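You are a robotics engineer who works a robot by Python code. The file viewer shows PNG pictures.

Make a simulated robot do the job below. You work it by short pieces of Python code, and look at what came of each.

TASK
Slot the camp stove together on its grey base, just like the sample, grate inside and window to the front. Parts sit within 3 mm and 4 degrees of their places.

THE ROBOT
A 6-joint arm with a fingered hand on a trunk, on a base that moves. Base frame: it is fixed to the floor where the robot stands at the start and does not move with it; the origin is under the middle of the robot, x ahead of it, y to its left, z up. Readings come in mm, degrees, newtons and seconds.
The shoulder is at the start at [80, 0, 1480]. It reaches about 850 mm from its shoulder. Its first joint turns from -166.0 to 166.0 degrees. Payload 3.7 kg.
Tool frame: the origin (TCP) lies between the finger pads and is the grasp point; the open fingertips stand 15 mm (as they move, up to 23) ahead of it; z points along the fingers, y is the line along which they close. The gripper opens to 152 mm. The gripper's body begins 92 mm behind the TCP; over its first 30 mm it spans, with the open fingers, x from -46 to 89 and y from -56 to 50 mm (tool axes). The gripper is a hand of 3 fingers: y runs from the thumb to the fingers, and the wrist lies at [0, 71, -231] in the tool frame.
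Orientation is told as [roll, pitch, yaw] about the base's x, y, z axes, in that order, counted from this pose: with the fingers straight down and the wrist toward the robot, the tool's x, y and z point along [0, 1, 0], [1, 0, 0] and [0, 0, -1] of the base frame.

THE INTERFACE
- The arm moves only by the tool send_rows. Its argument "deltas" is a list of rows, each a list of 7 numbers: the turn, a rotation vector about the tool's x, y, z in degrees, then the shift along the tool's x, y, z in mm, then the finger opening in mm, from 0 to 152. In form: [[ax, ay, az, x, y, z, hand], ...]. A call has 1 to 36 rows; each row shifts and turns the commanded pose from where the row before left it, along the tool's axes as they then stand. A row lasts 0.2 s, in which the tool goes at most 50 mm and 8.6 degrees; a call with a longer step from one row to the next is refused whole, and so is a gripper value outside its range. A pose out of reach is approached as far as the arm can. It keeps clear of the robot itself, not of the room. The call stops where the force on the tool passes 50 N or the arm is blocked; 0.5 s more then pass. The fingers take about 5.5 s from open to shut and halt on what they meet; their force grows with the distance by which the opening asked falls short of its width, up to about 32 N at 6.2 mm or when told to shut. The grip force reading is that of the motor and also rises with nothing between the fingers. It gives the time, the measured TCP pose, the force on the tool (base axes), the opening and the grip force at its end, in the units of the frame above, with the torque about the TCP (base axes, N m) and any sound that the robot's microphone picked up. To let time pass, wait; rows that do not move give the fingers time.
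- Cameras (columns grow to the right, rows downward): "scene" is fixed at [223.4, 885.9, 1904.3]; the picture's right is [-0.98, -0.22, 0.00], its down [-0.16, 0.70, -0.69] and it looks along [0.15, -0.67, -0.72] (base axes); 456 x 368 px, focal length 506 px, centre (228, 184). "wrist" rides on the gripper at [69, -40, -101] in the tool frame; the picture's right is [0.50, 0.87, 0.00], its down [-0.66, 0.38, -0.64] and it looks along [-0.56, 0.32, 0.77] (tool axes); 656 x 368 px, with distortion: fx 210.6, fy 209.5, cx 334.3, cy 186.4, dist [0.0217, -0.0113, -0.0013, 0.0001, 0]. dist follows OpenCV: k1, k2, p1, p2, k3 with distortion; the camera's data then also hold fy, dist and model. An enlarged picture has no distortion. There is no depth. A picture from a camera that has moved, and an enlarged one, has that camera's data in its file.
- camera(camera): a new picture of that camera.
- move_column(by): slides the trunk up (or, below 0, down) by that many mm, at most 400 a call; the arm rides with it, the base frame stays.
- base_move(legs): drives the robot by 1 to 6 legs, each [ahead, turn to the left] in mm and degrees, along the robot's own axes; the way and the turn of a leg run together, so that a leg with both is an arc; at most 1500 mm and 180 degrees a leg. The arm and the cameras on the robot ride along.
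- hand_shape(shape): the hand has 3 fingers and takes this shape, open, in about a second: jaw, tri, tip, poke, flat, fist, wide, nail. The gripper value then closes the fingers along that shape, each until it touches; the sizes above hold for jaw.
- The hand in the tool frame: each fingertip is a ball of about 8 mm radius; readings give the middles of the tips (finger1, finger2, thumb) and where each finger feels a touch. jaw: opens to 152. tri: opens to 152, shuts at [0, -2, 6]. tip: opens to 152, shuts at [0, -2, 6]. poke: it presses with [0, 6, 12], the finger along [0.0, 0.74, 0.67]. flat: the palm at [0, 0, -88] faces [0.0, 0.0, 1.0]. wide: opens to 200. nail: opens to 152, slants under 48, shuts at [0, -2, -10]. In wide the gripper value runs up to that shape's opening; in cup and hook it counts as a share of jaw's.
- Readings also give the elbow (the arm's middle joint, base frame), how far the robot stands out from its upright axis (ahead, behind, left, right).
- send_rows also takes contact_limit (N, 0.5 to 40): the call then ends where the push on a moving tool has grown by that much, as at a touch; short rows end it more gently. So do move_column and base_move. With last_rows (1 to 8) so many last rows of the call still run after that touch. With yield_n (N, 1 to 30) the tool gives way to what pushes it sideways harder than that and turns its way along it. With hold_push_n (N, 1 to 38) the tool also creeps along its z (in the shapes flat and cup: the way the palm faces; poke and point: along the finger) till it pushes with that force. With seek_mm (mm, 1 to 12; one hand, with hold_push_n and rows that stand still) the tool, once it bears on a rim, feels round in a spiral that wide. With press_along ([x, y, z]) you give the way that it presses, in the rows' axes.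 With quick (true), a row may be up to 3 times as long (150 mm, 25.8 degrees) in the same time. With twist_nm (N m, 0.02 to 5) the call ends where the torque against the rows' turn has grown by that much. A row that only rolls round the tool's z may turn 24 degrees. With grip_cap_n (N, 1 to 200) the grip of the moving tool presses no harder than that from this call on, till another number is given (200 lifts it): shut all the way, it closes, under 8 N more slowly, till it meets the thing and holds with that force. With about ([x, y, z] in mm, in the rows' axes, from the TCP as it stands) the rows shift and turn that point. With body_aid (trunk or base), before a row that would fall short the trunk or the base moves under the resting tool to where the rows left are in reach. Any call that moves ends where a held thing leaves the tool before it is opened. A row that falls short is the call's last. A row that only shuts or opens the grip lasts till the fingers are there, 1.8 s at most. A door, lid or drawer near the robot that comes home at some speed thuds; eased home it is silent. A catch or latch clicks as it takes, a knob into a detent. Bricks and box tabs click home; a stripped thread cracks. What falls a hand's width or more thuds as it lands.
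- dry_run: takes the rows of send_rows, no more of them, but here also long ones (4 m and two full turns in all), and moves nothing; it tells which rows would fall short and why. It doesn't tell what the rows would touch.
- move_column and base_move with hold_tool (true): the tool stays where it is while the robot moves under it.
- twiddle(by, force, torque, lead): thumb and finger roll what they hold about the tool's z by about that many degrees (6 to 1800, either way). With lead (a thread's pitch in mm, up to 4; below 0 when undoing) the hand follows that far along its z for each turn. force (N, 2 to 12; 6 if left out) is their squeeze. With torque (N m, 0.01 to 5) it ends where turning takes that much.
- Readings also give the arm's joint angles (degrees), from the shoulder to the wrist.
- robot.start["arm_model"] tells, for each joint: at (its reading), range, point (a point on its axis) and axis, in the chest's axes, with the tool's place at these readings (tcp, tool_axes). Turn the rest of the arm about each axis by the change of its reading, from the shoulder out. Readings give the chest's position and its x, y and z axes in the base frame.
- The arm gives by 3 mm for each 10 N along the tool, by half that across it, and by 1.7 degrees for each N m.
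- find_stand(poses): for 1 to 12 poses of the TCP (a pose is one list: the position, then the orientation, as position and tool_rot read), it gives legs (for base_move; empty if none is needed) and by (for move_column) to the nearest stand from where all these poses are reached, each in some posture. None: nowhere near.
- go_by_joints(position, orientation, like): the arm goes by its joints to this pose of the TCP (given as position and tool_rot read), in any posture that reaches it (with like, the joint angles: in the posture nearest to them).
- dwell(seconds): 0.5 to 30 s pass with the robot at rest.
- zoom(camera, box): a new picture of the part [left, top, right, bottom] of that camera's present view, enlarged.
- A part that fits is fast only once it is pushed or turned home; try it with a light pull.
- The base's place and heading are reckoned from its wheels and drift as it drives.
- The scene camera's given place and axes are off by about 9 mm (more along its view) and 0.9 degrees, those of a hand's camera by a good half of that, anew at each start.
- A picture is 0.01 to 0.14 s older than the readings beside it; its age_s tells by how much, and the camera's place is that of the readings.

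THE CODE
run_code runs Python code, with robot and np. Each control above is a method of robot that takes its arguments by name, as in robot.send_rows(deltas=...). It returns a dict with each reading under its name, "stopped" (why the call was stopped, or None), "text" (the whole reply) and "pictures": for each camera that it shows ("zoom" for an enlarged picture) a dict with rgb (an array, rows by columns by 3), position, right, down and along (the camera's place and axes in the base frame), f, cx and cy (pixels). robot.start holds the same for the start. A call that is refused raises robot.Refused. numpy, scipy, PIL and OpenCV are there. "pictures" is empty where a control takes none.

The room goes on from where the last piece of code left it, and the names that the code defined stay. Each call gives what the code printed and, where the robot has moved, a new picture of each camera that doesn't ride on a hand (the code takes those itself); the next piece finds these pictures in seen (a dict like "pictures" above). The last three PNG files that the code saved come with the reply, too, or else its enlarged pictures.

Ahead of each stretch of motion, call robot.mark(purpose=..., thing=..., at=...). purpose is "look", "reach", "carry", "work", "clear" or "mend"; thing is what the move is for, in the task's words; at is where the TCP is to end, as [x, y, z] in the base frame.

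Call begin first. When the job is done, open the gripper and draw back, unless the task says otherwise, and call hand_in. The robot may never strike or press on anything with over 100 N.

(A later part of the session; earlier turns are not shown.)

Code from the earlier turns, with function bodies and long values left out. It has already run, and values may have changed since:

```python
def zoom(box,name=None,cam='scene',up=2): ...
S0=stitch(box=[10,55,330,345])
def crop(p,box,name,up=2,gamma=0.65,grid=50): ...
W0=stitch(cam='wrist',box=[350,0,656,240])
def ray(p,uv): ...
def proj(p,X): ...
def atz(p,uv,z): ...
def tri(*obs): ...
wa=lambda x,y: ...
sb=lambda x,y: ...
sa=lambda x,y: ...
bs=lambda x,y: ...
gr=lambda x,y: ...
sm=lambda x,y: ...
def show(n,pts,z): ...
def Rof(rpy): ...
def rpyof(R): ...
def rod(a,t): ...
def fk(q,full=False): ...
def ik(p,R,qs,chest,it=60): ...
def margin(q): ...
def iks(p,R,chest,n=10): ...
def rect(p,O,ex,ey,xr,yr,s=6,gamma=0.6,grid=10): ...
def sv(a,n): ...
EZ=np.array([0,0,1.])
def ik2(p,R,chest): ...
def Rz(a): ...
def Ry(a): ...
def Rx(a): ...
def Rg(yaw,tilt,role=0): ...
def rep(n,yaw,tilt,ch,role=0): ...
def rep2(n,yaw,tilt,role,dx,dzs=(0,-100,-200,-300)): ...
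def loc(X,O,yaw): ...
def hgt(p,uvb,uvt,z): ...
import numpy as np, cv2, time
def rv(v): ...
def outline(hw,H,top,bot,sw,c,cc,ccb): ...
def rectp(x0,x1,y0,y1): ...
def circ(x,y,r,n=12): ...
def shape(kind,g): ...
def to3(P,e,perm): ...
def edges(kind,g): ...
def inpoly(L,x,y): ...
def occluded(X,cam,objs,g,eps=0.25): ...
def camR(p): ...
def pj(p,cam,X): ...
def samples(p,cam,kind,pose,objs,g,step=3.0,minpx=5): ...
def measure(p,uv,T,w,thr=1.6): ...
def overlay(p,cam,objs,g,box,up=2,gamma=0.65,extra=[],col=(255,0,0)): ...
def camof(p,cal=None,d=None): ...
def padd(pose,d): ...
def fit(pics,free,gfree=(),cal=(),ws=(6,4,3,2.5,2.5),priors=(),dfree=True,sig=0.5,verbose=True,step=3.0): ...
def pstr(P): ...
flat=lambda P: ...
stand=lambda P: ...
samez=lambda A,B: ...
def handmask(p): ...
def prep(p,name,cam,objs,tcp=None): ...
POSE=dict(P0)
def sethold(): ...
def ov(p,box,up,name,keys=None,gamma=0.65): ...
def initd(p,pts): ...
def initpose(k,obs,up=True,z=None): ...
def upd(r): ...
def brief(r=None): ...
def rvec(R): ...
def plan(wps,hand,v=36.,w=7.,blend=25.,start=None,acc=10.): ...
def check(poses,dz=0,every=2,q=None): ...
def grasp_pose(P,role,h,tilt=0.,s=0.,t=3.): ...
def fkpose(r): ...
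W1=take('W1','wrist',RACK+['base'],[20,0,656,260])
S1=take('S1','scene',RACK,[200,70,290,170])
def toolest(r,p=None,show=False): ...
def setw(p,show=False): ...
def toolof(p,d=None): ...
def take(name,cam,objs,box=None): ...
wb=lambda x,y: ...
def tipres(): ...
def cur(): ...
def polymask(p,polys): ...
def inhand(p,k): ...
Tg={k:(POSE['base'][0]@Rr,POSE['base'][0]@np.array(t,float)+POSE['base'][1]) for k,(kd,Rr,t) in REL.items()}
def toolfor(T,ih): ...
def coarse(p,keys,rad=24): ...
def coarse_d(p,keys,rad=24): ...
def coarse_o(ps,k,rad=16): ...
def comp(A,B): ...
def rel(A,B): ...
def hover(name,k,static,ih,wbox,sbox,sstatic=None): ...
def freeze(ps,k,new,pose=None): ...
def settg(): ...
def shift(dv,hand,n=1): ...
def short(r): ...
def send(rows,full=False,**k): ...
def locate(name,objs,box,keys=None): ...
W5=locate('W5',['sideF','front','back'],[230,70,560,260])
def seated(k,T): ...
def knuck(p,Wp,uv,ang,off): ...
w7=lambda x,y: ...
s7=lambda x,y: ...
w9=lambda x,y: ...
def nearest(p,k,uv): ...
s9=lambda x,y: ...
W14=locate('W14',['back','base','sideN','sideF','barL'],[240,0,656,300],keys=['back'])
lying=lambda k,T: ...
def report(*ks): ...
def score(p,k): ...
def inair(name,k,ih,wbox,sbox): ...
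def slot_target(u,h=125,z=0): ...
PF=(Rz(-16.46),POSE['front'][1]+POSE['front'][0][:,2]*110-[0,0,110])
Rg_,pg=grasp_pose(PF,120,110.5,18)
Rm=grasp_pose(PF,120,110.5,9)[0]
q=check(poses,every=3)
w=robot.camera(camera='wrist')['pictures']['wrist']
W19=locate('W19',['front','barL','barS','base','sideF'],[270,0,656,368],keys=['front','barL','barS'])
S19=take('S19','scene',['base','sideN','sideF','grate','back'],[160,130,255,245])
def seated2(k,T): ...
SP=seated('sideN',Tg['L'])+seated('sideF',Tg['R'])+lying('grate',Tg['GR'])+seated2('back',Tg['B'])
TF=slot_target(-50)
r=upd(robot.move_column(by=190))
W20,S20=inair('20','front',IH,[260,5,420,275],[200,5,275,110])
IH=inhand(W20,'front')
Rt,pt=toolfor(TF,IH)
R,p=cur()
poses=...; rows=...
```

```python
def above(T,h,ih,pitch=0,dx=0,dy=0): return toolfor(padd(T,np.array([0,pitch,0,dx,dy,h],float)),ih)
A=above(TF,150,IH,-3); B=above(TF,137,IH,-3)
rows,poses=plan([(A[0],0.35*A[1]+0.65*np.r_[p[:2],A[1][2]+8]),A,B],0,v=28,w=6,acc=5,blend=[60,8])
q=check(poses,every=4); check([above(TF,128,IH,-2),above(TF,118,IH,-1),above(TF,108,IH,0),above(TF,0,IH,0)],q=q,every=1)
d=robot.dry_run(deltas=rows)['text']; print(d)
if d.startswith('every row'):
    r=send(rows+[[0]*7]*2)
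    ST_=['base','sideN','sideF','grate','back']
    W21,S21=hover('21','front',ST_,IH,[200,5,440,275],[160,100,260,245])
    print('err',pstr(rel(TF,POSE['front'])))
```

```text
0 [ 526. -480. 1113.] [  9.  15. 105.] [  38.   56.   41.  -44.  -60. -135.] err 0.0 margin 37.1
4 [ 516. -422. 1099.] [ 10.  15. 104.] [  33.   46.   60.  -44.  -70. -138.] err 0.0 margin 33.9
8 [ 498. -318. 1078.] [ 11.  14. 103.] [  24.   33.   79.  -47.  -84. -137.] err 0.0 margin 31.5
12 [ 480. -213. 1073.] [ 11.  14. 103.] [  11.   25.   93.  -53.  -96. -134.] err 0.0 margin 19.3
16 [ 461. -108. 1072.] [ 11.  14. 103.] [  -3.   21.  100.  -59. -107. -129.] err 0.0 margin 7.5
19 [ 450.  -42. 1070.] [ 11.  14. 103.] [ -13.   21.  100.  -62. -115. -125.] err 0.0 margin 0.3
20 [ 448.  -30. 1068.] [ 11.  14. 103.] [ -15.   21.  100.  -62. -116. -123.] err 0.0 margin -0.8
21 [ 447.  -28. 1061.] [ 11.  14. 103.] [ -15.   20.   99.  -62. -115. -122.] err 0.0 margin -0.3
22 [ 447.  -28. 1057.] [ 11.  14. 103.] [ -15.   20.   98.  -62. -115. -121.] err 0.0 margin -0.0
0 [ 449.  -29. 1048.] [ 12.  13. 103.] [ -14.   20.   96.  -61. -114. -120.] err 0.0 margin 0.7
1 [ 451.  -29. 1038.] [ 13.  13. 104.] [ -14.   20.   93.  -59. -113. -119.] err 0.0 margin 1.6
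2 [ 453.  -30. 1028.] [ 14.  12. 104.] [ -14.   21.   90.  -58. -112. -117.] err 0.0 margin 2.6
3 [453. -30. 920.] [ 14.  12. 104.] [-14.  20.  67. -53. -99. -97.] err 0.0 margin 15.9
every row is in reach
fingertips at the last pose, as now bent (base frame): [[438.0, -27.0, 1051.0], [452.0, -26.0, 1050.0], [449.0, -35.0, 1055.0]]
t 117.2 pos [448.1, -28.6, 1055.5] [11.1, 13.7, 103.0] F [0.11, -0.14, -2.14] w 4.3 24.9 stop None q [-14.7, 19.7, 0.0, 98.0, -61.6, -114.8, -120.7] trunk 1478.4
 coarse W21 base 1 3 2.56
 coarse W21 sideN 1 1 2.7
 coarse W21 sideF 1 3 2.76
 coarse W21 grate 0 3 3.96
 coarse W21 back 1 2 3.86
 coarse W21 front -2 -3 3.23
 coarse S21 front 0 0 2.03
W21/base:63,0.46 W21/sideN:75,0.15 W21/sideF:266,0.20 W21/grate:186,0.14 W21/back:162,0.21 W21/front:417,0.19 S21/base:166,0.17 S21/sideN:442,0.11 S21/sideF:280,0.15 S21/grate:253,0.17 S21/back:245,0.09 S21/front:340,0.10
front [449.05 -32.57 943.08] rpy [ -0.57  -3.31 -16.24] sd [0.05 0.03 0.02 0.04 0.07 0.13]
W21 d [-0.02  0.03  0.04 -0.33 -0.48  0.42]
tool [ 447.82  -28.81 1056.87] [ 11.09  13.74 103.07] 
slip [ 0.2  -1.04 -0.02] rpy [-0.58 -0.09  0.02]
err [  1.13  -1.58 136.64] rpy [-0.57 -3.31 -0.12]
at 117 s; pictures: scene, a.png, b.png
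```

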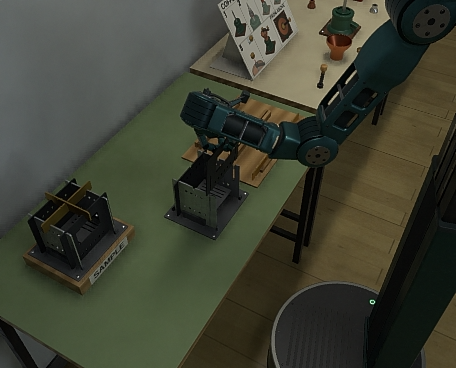

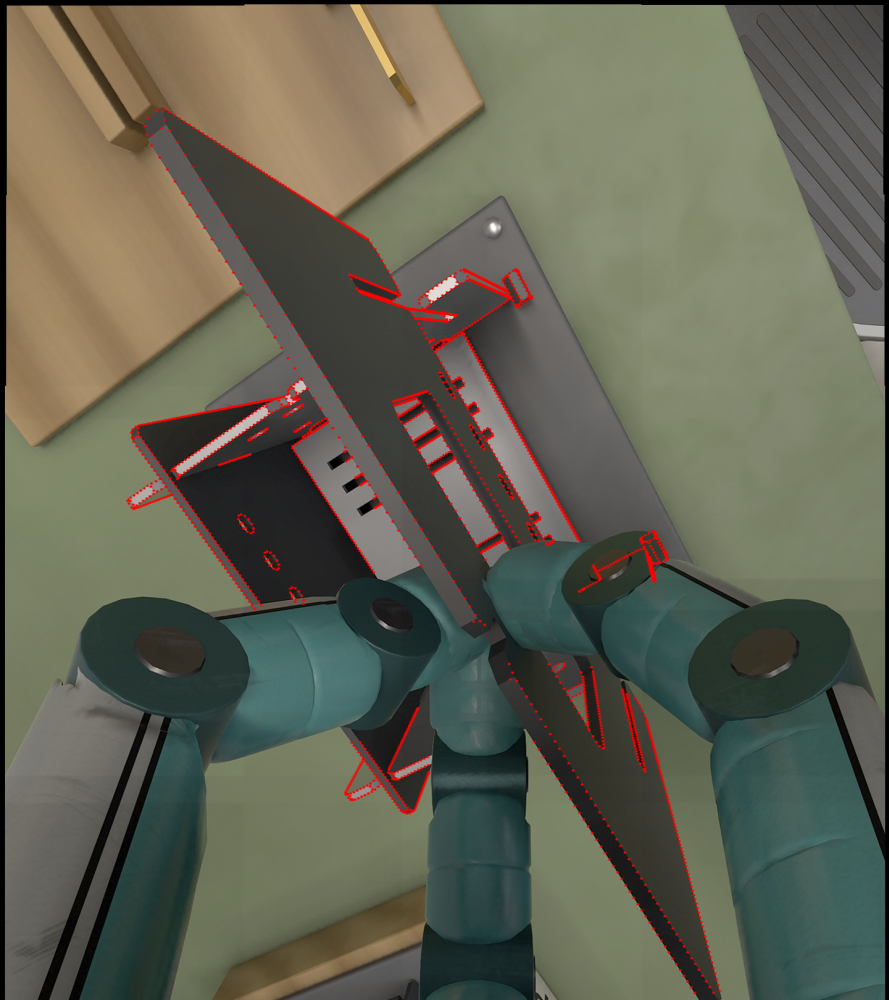

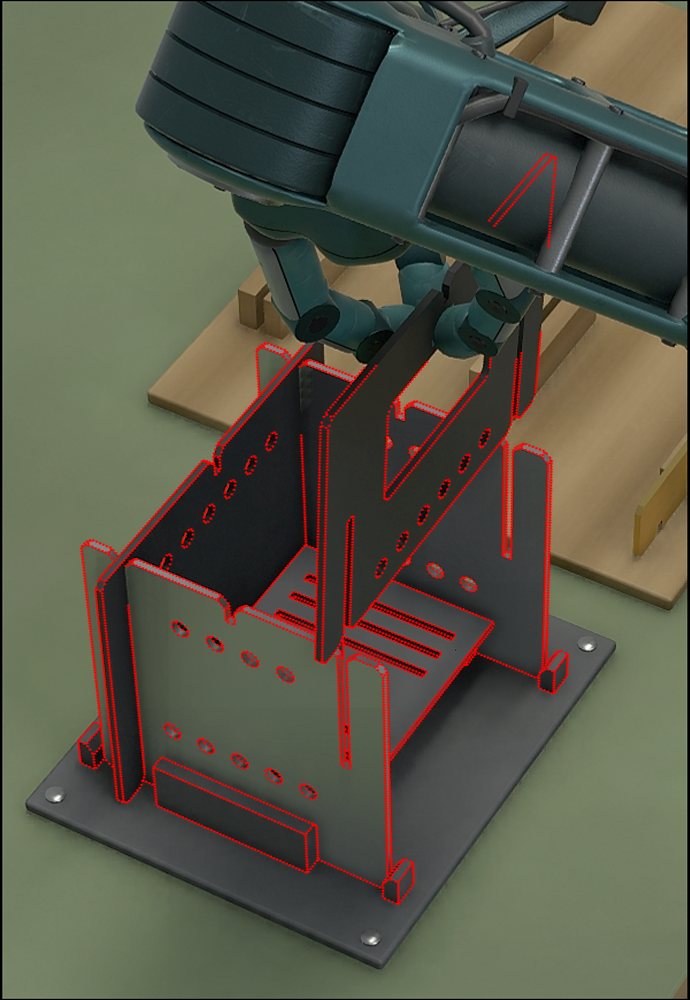

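```python
IH=inhand(W21,'front')
rows,poses=plan([above(TF,132,IH,-2.8),above(TF,122,IH,-1.5),above(TF,108,IH,0),above(TF,70,IH,0)],0,v=4.5,w=1.0,acc=2.5,blend=1)
check(poses,every=3)
r=send(rows+[[0]*7]*2,contact_limit=5)
W22,S22=hover('22','front',ST_,IH,[170,5,440,275],[160,110,260,245])
print('err',pstr(rel(TF,POSE['front'])))
```

```text
0 [ 448.  -29. 1055.] [ 11.  13. 103.] [ -14.   20.   98.  -61. -115. -121.] err 0.0 margin 0.4
1 [ 448.  -28. 1051.] [ 11.  13. 103.] [ -14.   19.   97.  -60. -114. -120.] err 0.0 margin 0.6
2 [ 449.  -29. 1047.] [ 12.  13. 103.] [ -14.   20.   96.  -60. -114. -120.] err 0.0 margin 1.0
3 [ 450.  -29. 1043.] [ 12.  12. 103.] [ -14.   20.   95.  -59. -114. -119.] err 0.0 margin 1.3
6 [ 453.  -30. 1030.] [ 14.  12. 104.] [ -13.   20.   91.  -58. -112. -118.] err 0.0 margin 2.5
9 [ 453.  -30. 1017.] [ 14.  12. 104.] [ -13.   20.   89.  -57. -111. -115.] err 0.0 margin 3.9
12 [ 453.  -30. 1005.] [ 14.  12. 104.] [ -13.   20.   87.  -56. -110. -113.] err 0.0 margin 5.3
15 [453. -30. 992.] [ 14.  12. 104.] [ -13.   19.   84.  -55. -108. -111.] err 0.0 margin 6.8
16 [453. -30. 990.] [ 14.  12. 104.] [ -13.   19.   84.  -55. -108. -111.] err 0.0 margin 7.0
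t 121.2 pos [454.1, -29.7, 989.9] [13.6, 11.5, 103.5] F [0.27, -0.07, -1.83] w 4.3 24.9 stop None q [-13.3, 19.6, 0.0, 83.8, -55.1, -108.1, -110.0] trunk 1478.4
 coarse W22 base 1 3 2.76
 coarse W22 sideN 0 3 3.93
 coarse W22 sideF 0 5 3.08
 coarse W22 grate 0 3 4.42
 coarse W22 back 0 3 4.27
 coarse W22 front -1 0 2.69
 coarse S22 front -1 0 2.03
W22/base:54,0.59 W22/sideN:118,0.20 W22/sideF:286,0.25 W22/grate:213,0.25 W22/back:162,0.23 W22/front:397,0.20 S22/base:163,0.19 S22/sideN:411,0.13 S22/sideF:131,0.11 S22/grate:131,0.21 S22/back:214,0.10 S22/front:285,0.13
front [449.46 -30.15 876.06] rpy [  0.05  -0.45 -16.31] sd [0.06 0.03 0.02 0.04 0.07 0.12]
W22 d [ 0.   -0.02  0.03 -0.57 -0.51 -0.01]
tool [453.37 -29.16 989.79] [ 13.55  11.54 103.58] 
slip [ 0.6  -0.24  0.04] rpy [-0.12 -0.31 -0.02]
err [ 0.85  0.86 69.62] rpy [ 0.05 -0.45 -0.2 ]
at 121 s; pictures: scene, a.png, b.png
```

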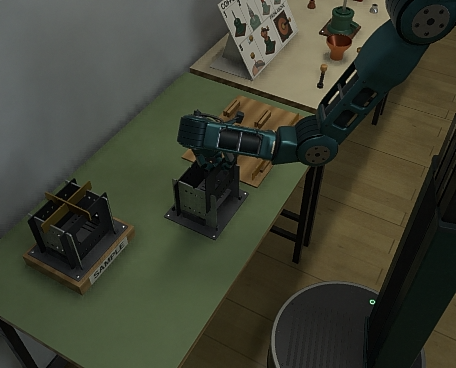

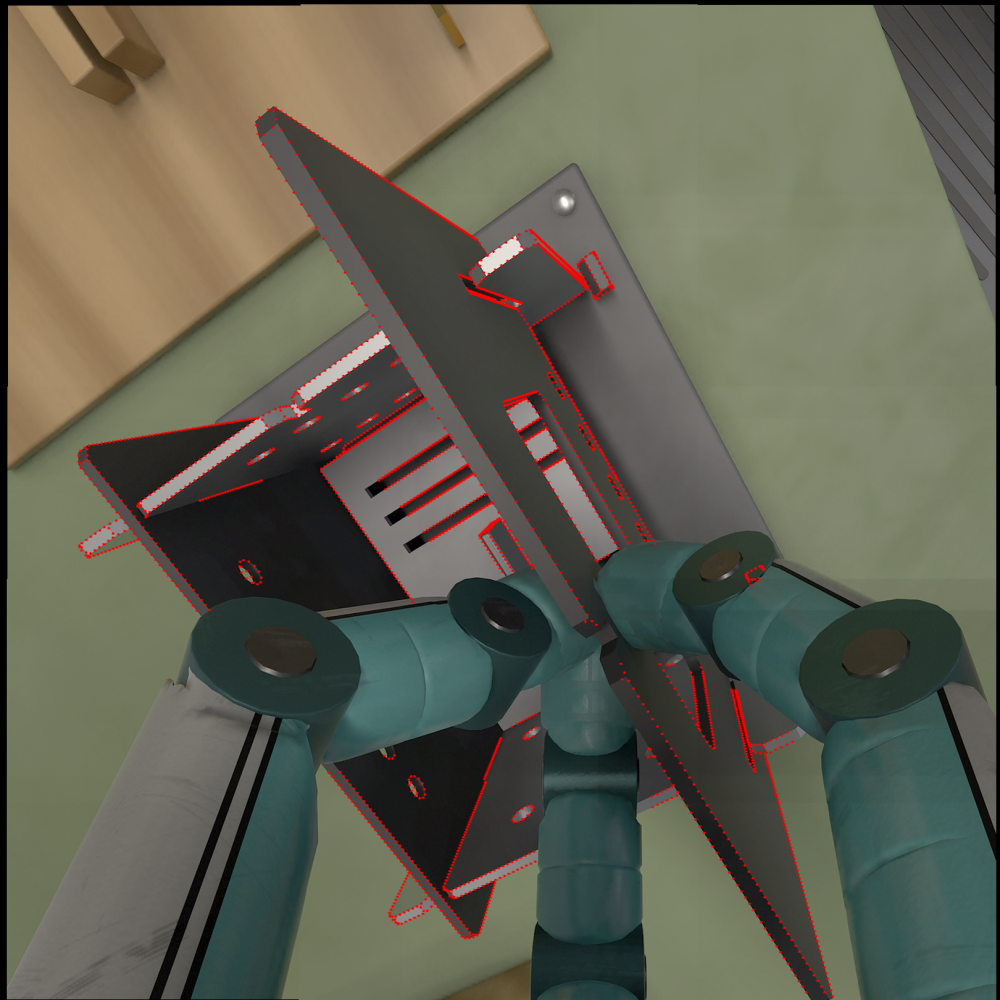

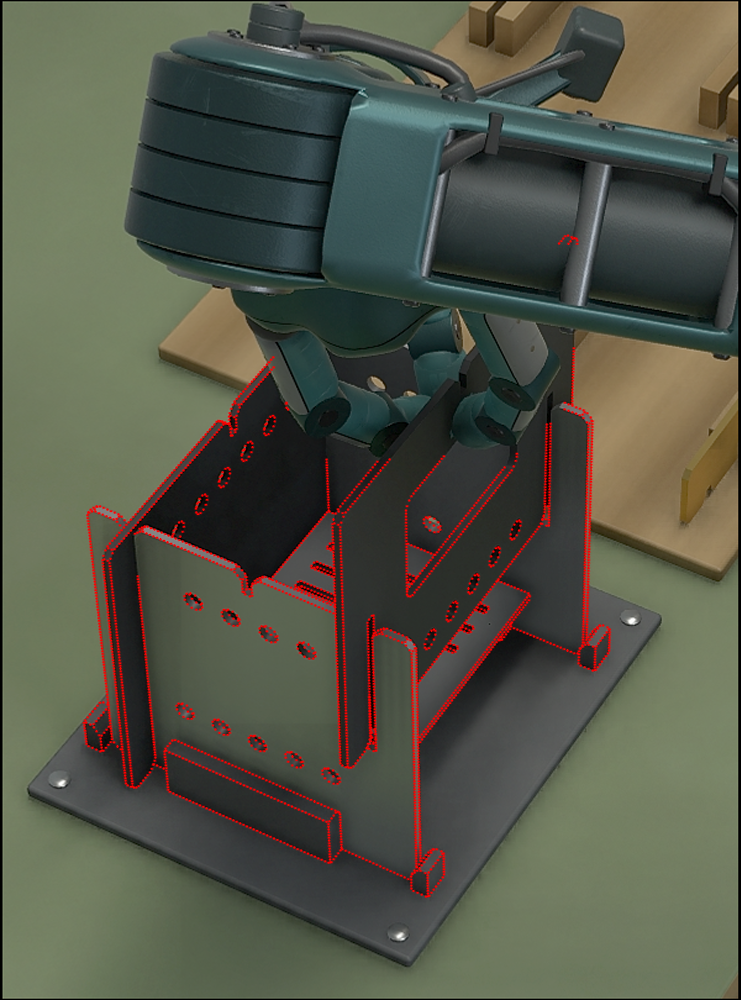

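```python
IH=inhand(W22,'front')
def knuckle_pts(rt):
    rk=np.interp(rt,[6,19,29,36],[42.5,52,58,62]); zk=np.interp(rt,[6,36],[-41.5,-47]); P=[]
    for a in np.radians([30,150,270]):
        e=np.array([np.cos(a),np.sin(a),0]); n=np.array([-np.sin(a),np.cos(a),0])
        for o in (-9.5,0,9.5):
            for b in np.linspace(0,6.28,24): P.append(e*(rk+9*np.cos(b))+n*o+EZ*(zk+9*np.sin(b)))
    return np.array(P)
Rt,pt=above(TF,-0.8,IH,0,-0.1,0.1)
for op in (-4,13,16,20,30):
    X=(knuckle_pts(8+op/2)@Rt.T+pt-POSE['sideN'][1])@POSE['sideN'][0]
    print(op,np.hypot(np.maximum(np.abs(X[:,0])-1.5,0),np.maximum(X[:,2]-130,0)).min())
rows,poses=plan([above(TF,66,IH,-0.1,0.1,0.2),(Rt,pt)],0,v=4,w=1.0,acc=2,blend=1)
r=send(rows+[[0]*7]*3,contact_limit=6)
W23,S23=hover('23','front',ST_,IH,[130,5,440,275],[160,120,260,245])
report('front')
```

```text
-4 5.521769663015858
13 1.5515967206383445
16 0.6477034375402342
20 0.31280363340346184
30 0.0
t 126.0 pos [452.7, -28.9, 919.9] [14.0, 11.6, 104.1] F [0.47, 0.13, -1.35] w 4.3 24.8 stop None q [-13.4, 20.2, 0.0, 67.6, -52.2, -98.8, -97.8] trunk 1478.4
 coarse W23 base 3 6 3.04
 coarse W23 sideN 2 3 3.57
 coarse W23 sideF 8 11 2.36
 coarse W23 grate 2 4 4.31
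 coarse W23 back 7 4 2.52
 coarse W23 front 0 1 2.51
 coarse S23 front -1 1 1.86
W23/base:74,0.53 W23/sideN:98,0.36 W23/sideF:283,0.39 W23/grate:262,0.27 W23/back:116,0.51 W23/front:292,0.27 S23/base:153,0.17 S23/sideN:388,0.14 S23/sideF:78,0.17 S23/grate:82,0.17 S23/back:129,0.08 S23/front:248,0.20
front [448.18 -30.24 806.68] rpy [  0.02  -0.08 -16.04] sd [0.08 0.03 0.02 0.05 0.1  0.13]
W23 d [ 0.07  0.06  0.08 -0.3  -0.99  0.46]
tool [452.78 -29.38 920.35] [ 14.06  11.47 104.19] 
slip [0.21 0.35 0.01] rpy [ 0.17 -0.1  -0.24]
   front [-0.83  0.5   0.24] rpy [ 0.02 -0.08  0.41]
at 126 s; pictures: scene, a.png, b.png
```

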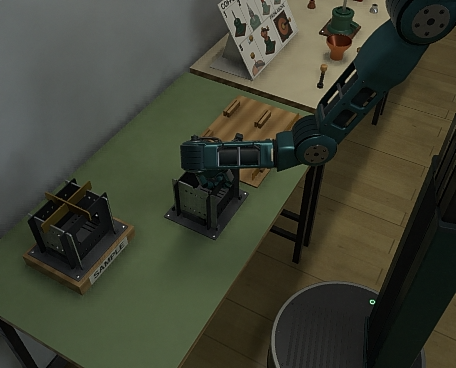

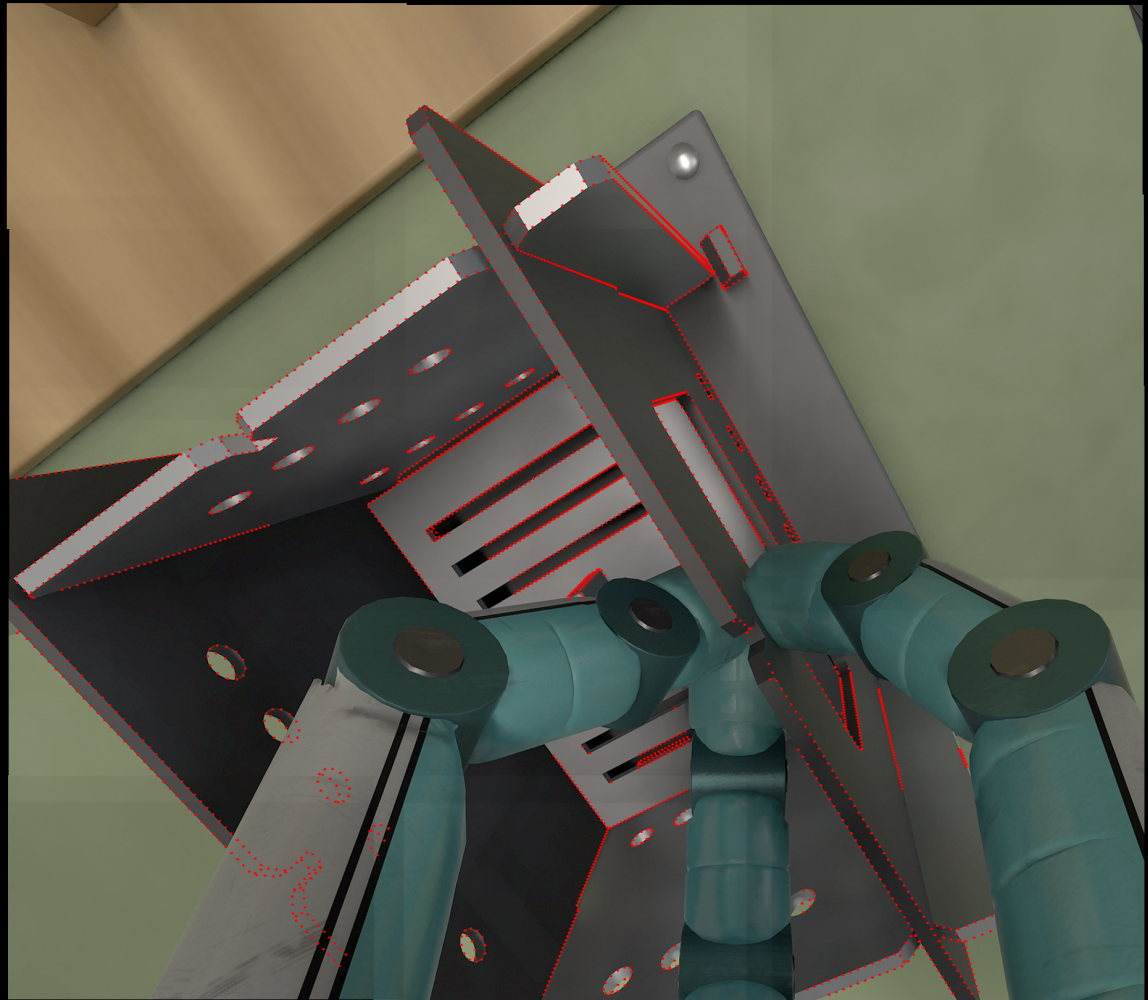

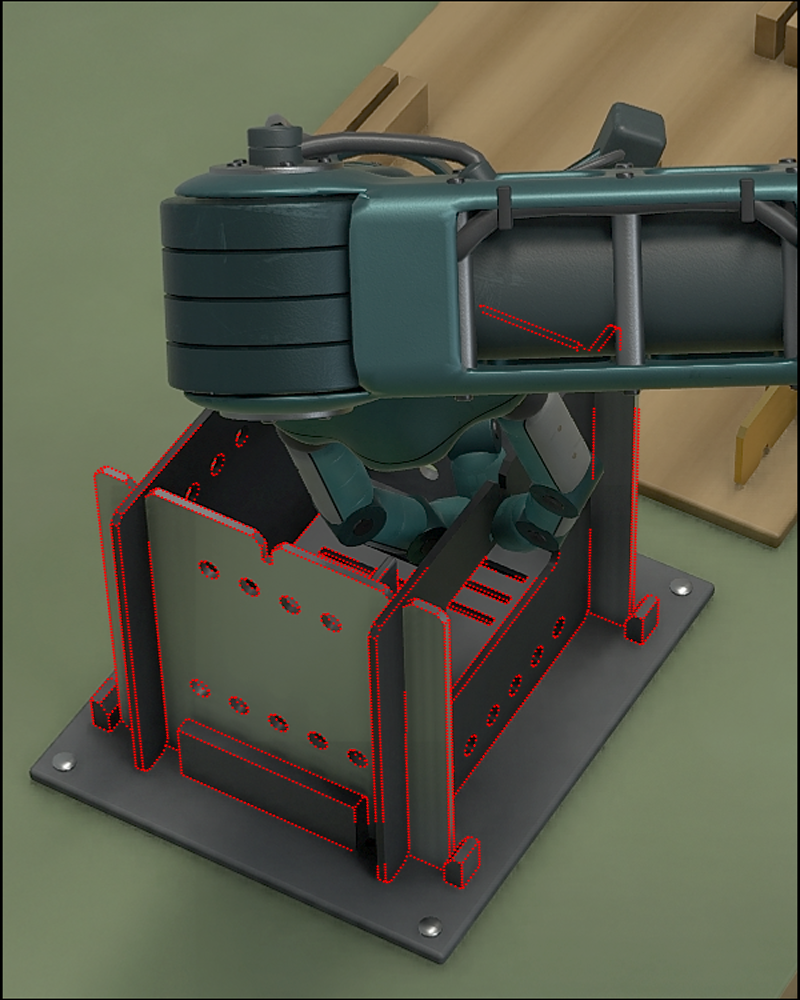

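```python
R,p=cur()
robot.mark(purpose='clear',thing='front plate with the window',at=(p+[0,0,60]).round(1).tolist())
r=send([[0,0,0,0,0,0,13]],full=True)
if 'touch:' not in r['text'] and r['finger_force']<2:
    R,p=cur()
    Rg_,pg=grasp_pose(POSE['barL'],120,22.5)
    rows,poses=plan([(R,p+[0,0,62]),(Rg_,pg+[0,0,135]),(Rg_,pg+[0,0,36])],13,v=32,w=7,acc=6,blend=[15,45])
    for row,(Rr,pr) in list(zip(rows,poses))[3:]: row[6]=36.
    check(poses,every=3)
    robot.mark(purpose='reach',thing='long pot bar',at=pg.round(1).tolist())
    r=send(rows)
w=robot.camera(camera='wrist')['pictures']['wrist']
crop(w,[0,0,656,368],'a',1.6,gamma=0.8)
```

```text
t: 127.1
position: [452.9, -28.9, 920.3]
tool_rot: [14.0, 11.6, 104.1]
ft_force: [0.2, 0.0, 0.8]
mean force: [0.15, 0.2, -0.55]
ft_torque: [-0.01, 0.01, 0.01]
gripper_width: 13.5
finger_force: 0.0
fingertips: [[14.2, 7.8, 6.2], [-14.6, 8.3, 6.1], [-0.3, -15.2, 6.2]]
joint angles: [-13.4, 20.2, 0.0, 67.7, -52.2, -98.8, -97.9]
joints allow a turn about the tool's z of: [30.0, -70.0]
trunk travel left (down, up): [-839.0, 1.0]
robot x, y, heading: [2.5, -0.4, -0.1]
chest position: [0.7, 0.9, 1478.4]
0 [454. -28. 924.] [ 14.  12. 104.] [-13.  20.  69. -52. -99. -99.] err 0.0 margin 15.6
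3 [453. -29. 972.] [ 14.  12. 104.] [ -13.   19.   80.  -54. -106. -107.] err 0.0 margin 9.3
6 [ 423. -107.  979.] [  9.   7. 104.] [   0.   10.   98.  -49.  -98. -119.] err 0.0 margin 16.7
9 [ 389. -194.  974.] [  3.   3. 103.] [  20.    5.  105.  -36.  -87. -131.] err 0.0 margin 28.5
12 [ 368. -247.  924.] [  0.  -0. 104.] [  33.    4.   96.  -28.  -71. -135.] err 0.0 margin 37.0
15 [ 368. -247.  877.] [  0.  -0. 104.] [  33.    5.   86.  -30.  -62. -130.] err 0.0 margin 42.4
16 [ 368. -247.  873.] [  0.  -0. 104.] [  33.    5.   84.  -30.  -61. -129.] err 0.0 margin 42.9
t 130.9 pos [366.7, -248.1, 871.0] [0.5, -0.2, 103.2] F [-0.1, 0.1, -0.2] w 36.9 0.1 stop None q [33.3, 5.1, 0.0, 84.2, -30.3, -61.9, -128.7] trunk 1478.4
at 131 s; pictures: scene, a.png
```

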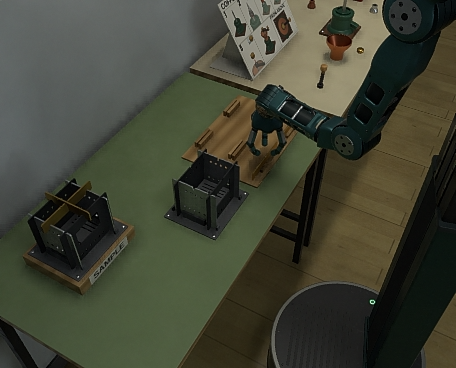

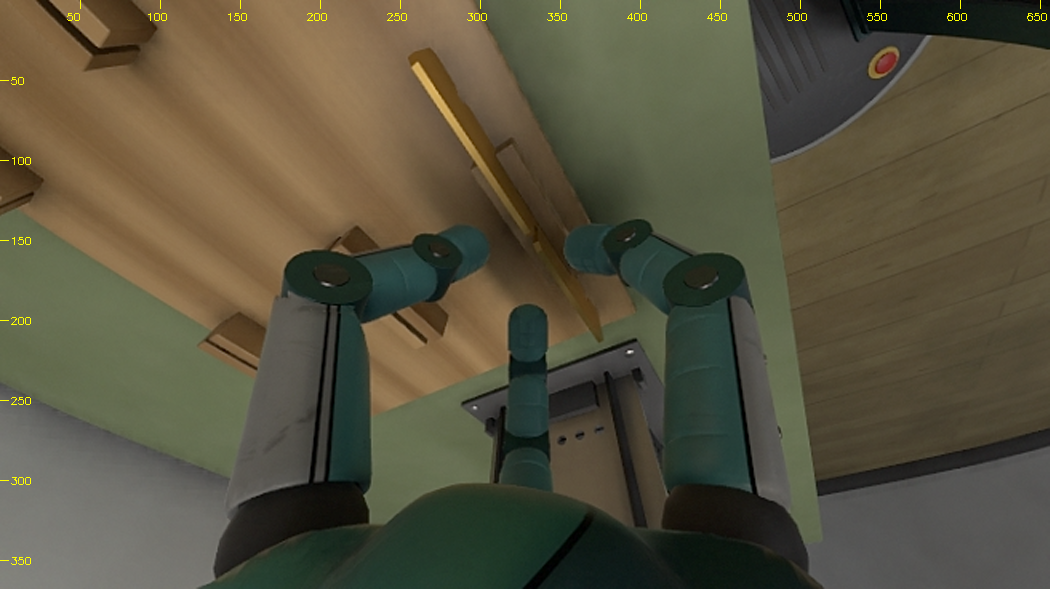

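```python
ST_=['base','sideN','sideF','grate','back','front']
W24=locate('W24',['barL']+ST_,[240,10,440,330],keys=['barL'])
S24=take('S24','scene',ST_,[160,130,255,245])
SP+=seated2('front',Tg['F'])
fit([W24,S24],ST_[1:],priors=SP,verbose=0); report(*ST_[1:])
assert np.linalg.norm((cur()[1]-pg)[:2])<6
rows,poses=plan([(Rg_,pg+[0,0,20]),(Rg_,pg)],30,v=12,acc=5,blend=6)
r=send(rows,contact_limit=5)
if not r['stopped']:
    r=send([[0,0,0,0,0,0,0]]*2,full=True)
zoom([200,0,480,280],'a',cam='wrist',up=2); zoom([235,110,305,190],'b')
```

```text
coarse W24 barL -5 9 3.3
W24/barL:153,0.27 W24/base:94,0.30 W24/sideF:144,0.22 W24/grate:12,0.20 W24/back:48,0.74 W24/front:131,1.01
W24 d [ 0.07  0.05  0.03 -1.13 -0.03  0.03]
tool [ 366.63 -247.68  872.12] [  0.45  -0.25 103.22]
   sideN [ 0.09  0.87 -0.  ] rpy [ 0.   -0.05 -0.39]
   sideF [-0.19  0.18 -0.02] rpy [-0.01  0.04 -0.2 ]
   grate [ 0.34  0.31 -0.  ] rpy [ 0. -0.  0.]
   back [-0.78 -0.87 -0.01] rpy [ 0.   -0.13  0.33]
   front [-1.08  0.54 -0.  ] rpy [0.   0.03 0.29]
t 132.9 pos [368.5, -247.8, 835.7] [-0.1, -0.2, 103.6] F [1.0, -0.4, 0.3] w 30.2 0.1 stop None q [33.4, 6.4, 0.0, 74.5, -32.5, -54.2, -124.0] trunk 1478.4
t: 134.8
position: [368.2, -247.5, 835.4]
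tool_rot: [-0.1, -0.2, 103.6]
ft_force: [-0.5, 0.3, 0.3]
mean force: [-0.17, 0.09, 0.03]
ft_torque: [0.04, 0.03, 0.01]
gripper_width: 2.5
finger_force: 25.1
fingertips: [[8.6, 4.9, 4.7], [-4.6, 2.6, 5.2], [-0.3, -5.9, 3.8]]
touch: [[5.9, 2.7, 5.4], -, -]
joint angles: [33.4, 6.4, 0.0, 74.5, -32.5, -54.2, -124.0]
joints allow a turn about the tool's z of: [120.0, -30.0]
trunk travel left (down, up): [-839.0, 1.0]
robot x, y, heading: [2.5, -0.4, -0.1]
chest position: [0.4, 0.8, 1478.4]
at 135 s; pictures: scene, a.png, b.png
```

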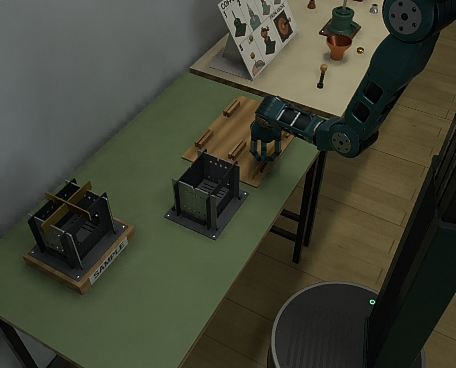

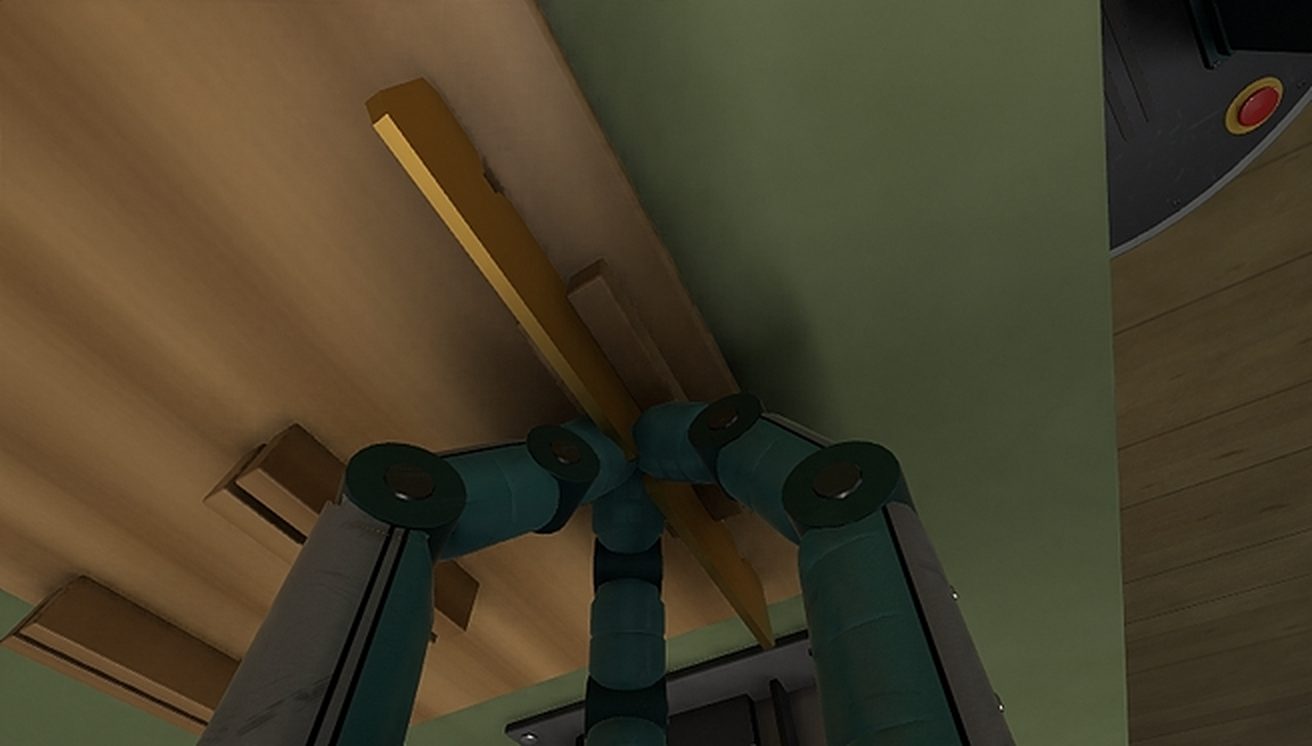

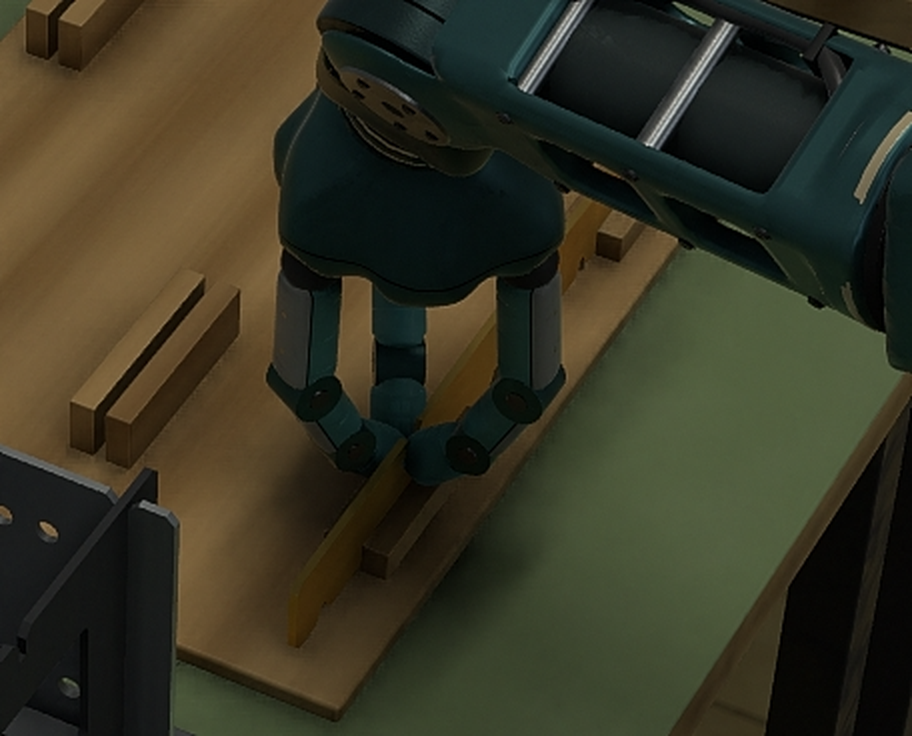

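```python
freeze([S0,W0,W1,S1,W14,W19,W24],'barL','barL0')
IH=rel(cur(),POSE['barL']); TL=slot_target(0,z=114); Rt,pt=toolfor(TL,IH)
robot.mark(purpose='carry',thing='long pot bar',at=pt.round(1).tolist())
R,p=cur(); rows,_=plan([(R,p+[0,0,55])],0,v=20,acc=5)
r=send(rows,full=True)
W25,S25=inair('25','barL',IH,[250,5,420,250],[235,110,305,190])
```

```text
span 130.09211589367206
t: 136.6
position: [368.8, -247.7, 891.9]
tool_rot: [-0.2, -0.1, 103.6]
ft_force: [0.4, 1.0, -0.5]
ft_torque: [0.0, -0.01, -0.02]
gripper_width: 2.5
finger_force: 25.3
fingertips: [[8.6, 4.9, 4.7], [-4.6, 2.6, 5.2], [-0.3, -5.9, 3.8]]
touch: [[5.2, 2.4, 5.4], -, -]
joint angles: [33.3, 4.5, 0.0, 89.2, -28.7, -65.0, -131.3]
joints allow a turn about the tool's z of: [100.0, -30.0]
trunk travel left (down, up): [-839.0, 1.0]
robot x, y, heading: [2.5, -0.4, -0.1]
chest position: [0.5, 0.8, 1478.4]
score 1.0 [ 365.93 -246.06  865.86] rpy [ -1.49  -0.29 -16.39] slip [ 0.48 -0.23  1.21] rpy [-1.48 -0.07 -0.  ]
at 137 s; pictures: scene, a.png, b.png
```

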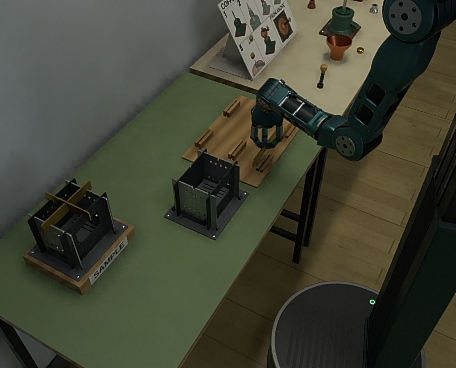

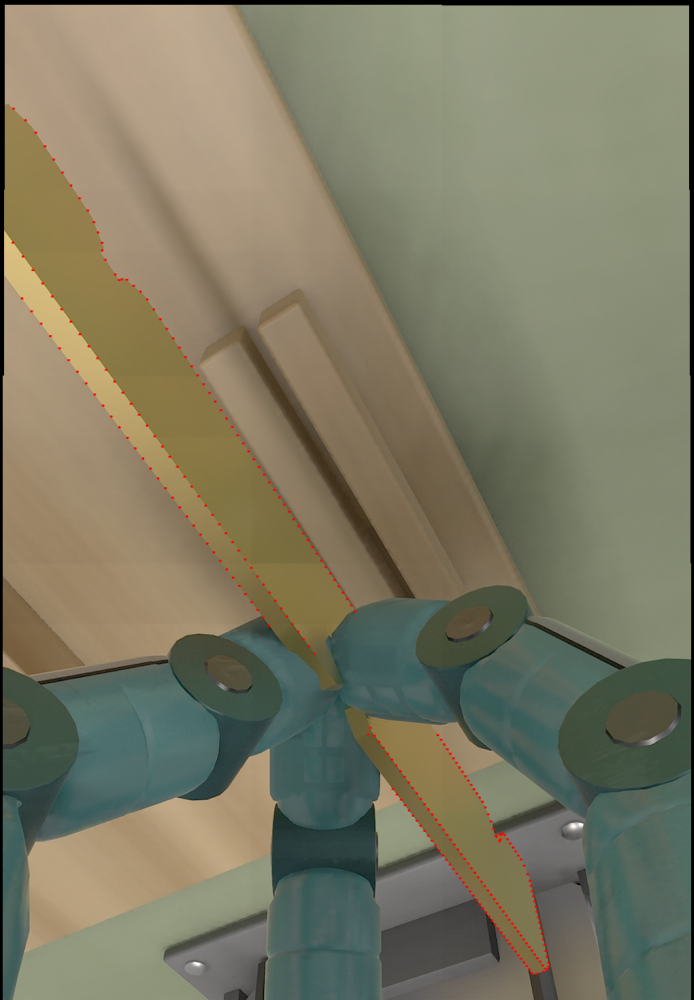

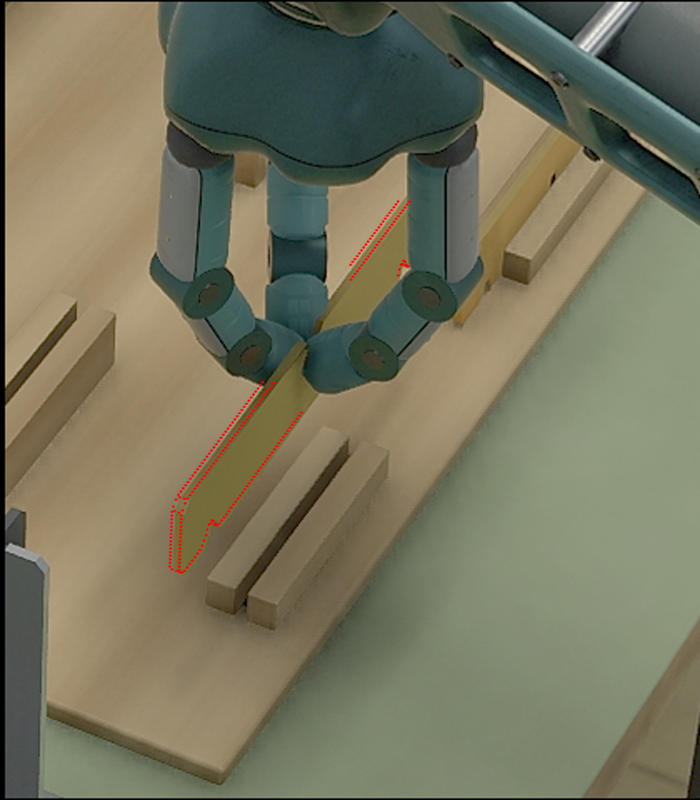

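```python
IH=inhand(W25,'barL'); R,p=cur()
A=above(TL,42,IH); B=above(TL,22,IH)
rows,poses=plan([(A[0],np.r_[p[:2],A[1][2]]),A,B],0,v=28,w=6,acc=6,blend=[40,12])
check(poses,every=3)
r=send(rows+[[0]*7]*2)
W26,S26=hover('26','barL',ST_,IH,[200,5,480,275],[160,120,260,245])
print('err',pstr(rel(TL,POSE['barL'])))
```

```text
0 [ 370. -247.  896.] [ -0.  -0. 104.] [  34.    5.   90.  -28.  -66. -132.] err 0.0 margin 40.0
3 [ 370. -247.  942.] [ -1.  -1. 104.] [  34.    5.  100.  -26.  -75. -137.] err 0.0 margin 34.5
6 [ 395. -207.  989.] [ -1.  -1. 104.] [  26.    7.  107.  -28.  -87. -136.] err 0.0 margin 27.8
9 [ 438. -141.  989.] [ -1.  -1. 104.] [  13.   10.  103.  -33.  -92. -125.] err 0.0 margin 22.5
12 [481. -75. 989.] [ -1.  -1. 104.] [   2.   16.   96.  -37.  -96. -115.] err 0.0 margin 18.5
15 [500. -46. 973.] [ -1.  -1. 104.] [  -2.   18.   88.  -38.  -95. -109.] err 0.0 margin 20.0
16 [500. -46. 969.] [ -1.  -1. 104.] [  -2.   18.   87.  -37.  -94. -108.] err 0.0 margin 20.6
t 140.6 pos [498.7, -46.5, 969.4] [-1.0, -1.7, 104.0] F [0.24, -0.15, -0.25] w 2.5 24.7 stop None q [-2.1, 17.9, 0.0, 87.8, -37.2, -94.4, -108.4] trunk 1478.4
 coarse W26 base 1 7 3.73
 coarse W26 sideN -1 5 3.25
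 coarse W26 sideF -1 11 2.94
 coarse W26 grate 1 5 3.07
 coarse W26 back 3 7 3.64
 coarse W26 front -1 7 2.47
 coarse W26 barL 0 1 4.83
 coarse S26 barL 0 0 2.11
W26/base:122,0.27 W26/sideN:156,0.19 W26/sideF:198,0.30 W26/grate:448,0.20 W26/back:137,0.30 W26/front:168,0.21 W26/barL:153,0.24 S26/base:167,0.16 S26/sideN:399,0.13 S26/sideF:240,0.14 S26/grate:197,0.15 S26/back:172,0.09 S26/front:409,0.10 S26/barL:92,0.19
barL [494.7  -44.97 942.31] rpy [  0.35  -0.12 -16.01] sd [0.17 0.1  0.06 0.08 0.04 0.25]
W26 d [-0.04  0.03 -0.02 -0.57 -0.61 -0.1 ]
tool [498.15 -46.42 968.82] [ -0.95  -1.68 104.02] 
slip [ 0.12  0.06 -0.17] rpy [ 0.09 -0.06  0.08]
err [-1.51 -0.4  21.87] rpy [ 0.35 -0.12  0.14]
at 141 s; pictures: scene, a.png, b.png
```

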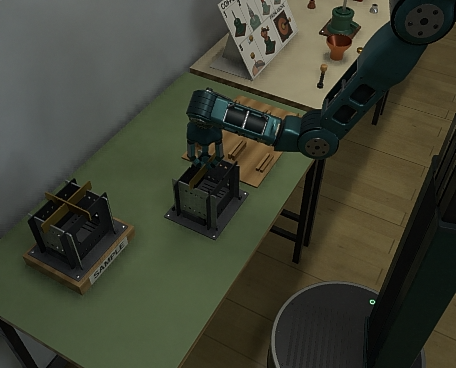

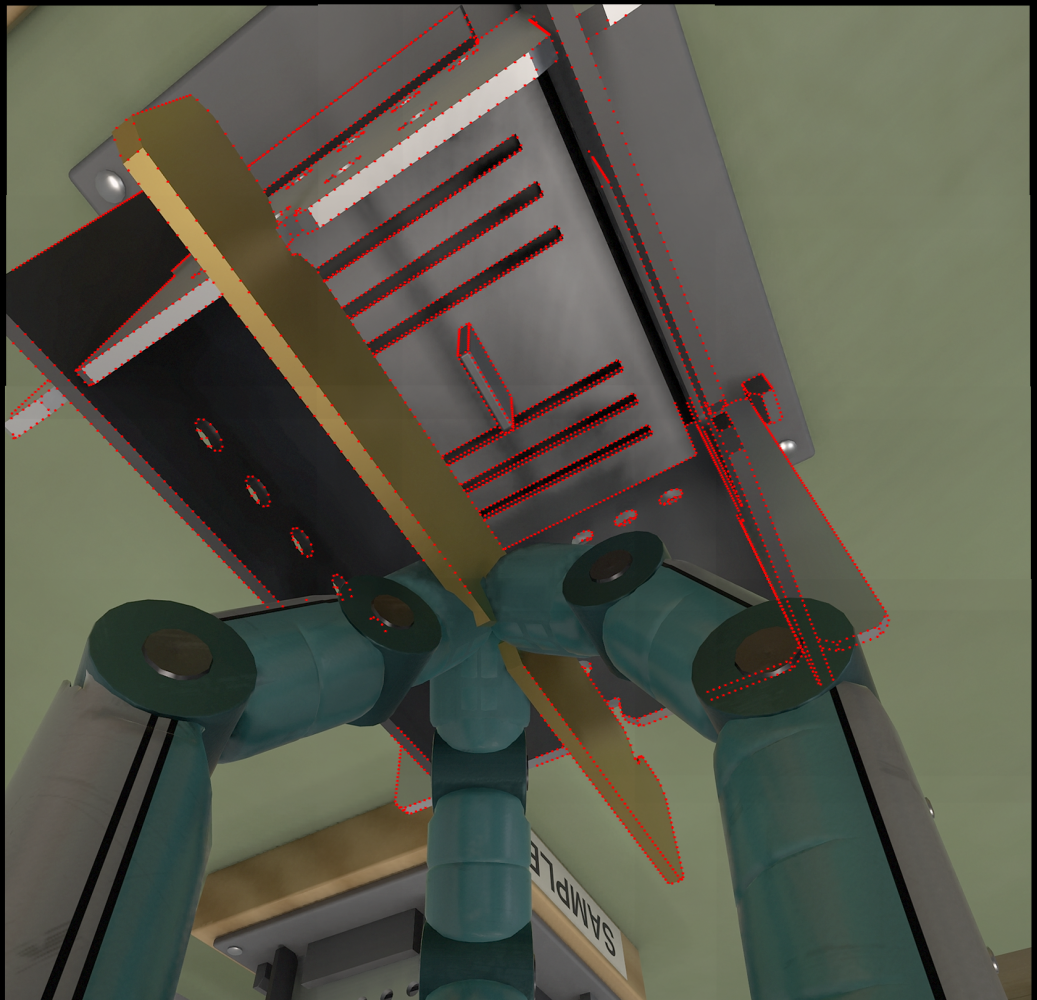

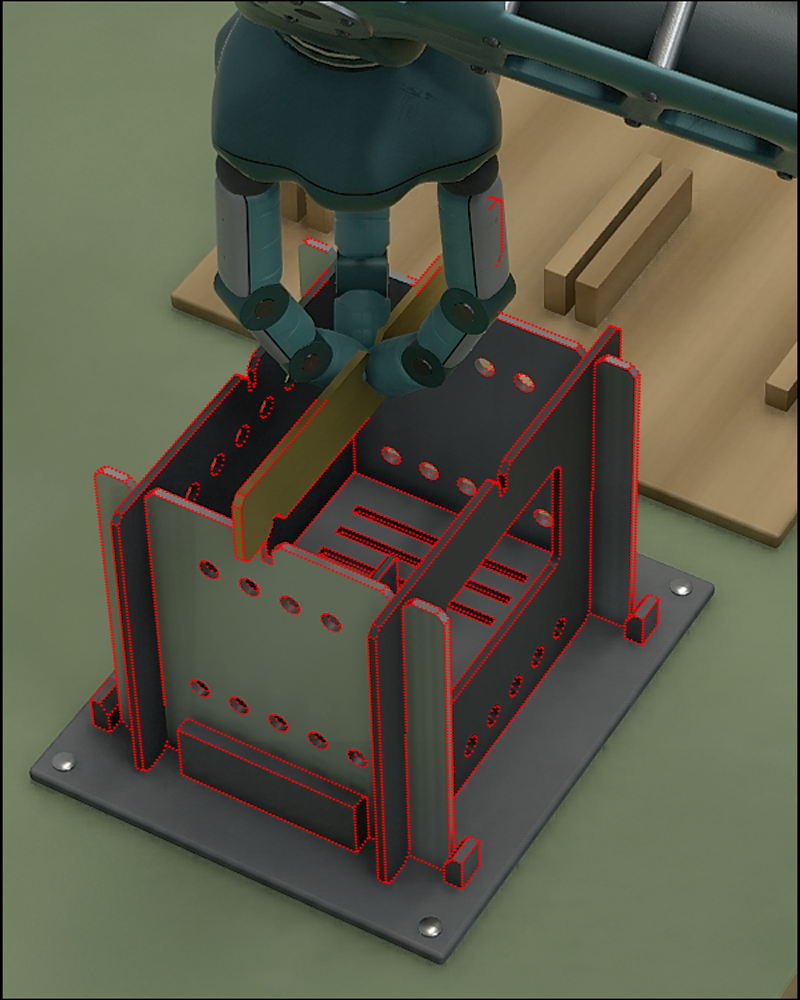

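```python
IH=inhand(W26,'barL')
rows,poses=plan([above(TL,18,IH),above(TL,-0.9,IH)],0,v=3,w=1.0,acc=2,blend=1)
r=send(rows+[[0]*7]*3,contact_limit=4)
W27,S27=hover('27','barL',ST_,IH,[200,5,480,275],[160,120,260,245])
print('err',pstr(rel(TL,POSE['barL']))); report('barL')
```

```text
t 143.2 pos [500.4, -46.4, 946.1] [-0.4, -1.2, 104.0] F [-0.42, 0.14, 1.85] w 2.5 24.9 stop None q [-2.4, 18.2, 0.0, 82.4, -37.8, -90.8, -105.3] trunk 1478.3
 coarse W27 base 1 7 3.76
 coarse W27 sideN -1 3 3.19
 coarse W27 sideF 0 10 3.07
 coarse W27 grate 1 4 2.98
 coarse W27 back 4 5 3.74
 coarse W27 front -1 6 2.81
 coarse W27 barL 0 0 3.71
 coarse S27 barL 0 -1 1.98
W27/base:90,0.33 W27/sideN:131,0.19 W27/sideF:188,0.29 W27/grate:393,0.22 W27/back:137,0.23 W27/front:182,0.20 W27/barL:147,0.22 S27/base:160,0.16 S27/sideN:381,0.13 S27/sideF:211,0.13 S27/grate:183,0.15 S27/back:154,0.09 S27/front:410,0.10 S27/barL:88,0.15
barL [496.67 -45.33 920.64] rpy [ -0.11   0.09 -16.18] sd [0.14 0.1  0.05 0.07 0.04 0.22]
W27 d [-0.06  0.02  0.02 -0.47 -0.52  0.27]
tool [500.3  -46.59 946.92] [ -0.41  -1.16 103.97] 
slip [-0.03  0.1   0.21] rpy [ 0.27  0.02 -0.13]
err [ 0.49 -0.2   0.2 ] rpy [-0.11  0.09 -0.03]
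   barL [-0.04 -0.26  0.2 ] rpy [-0.1   0.09  0.27]
at 143 s; pictures: scene, a.png, b.png
```

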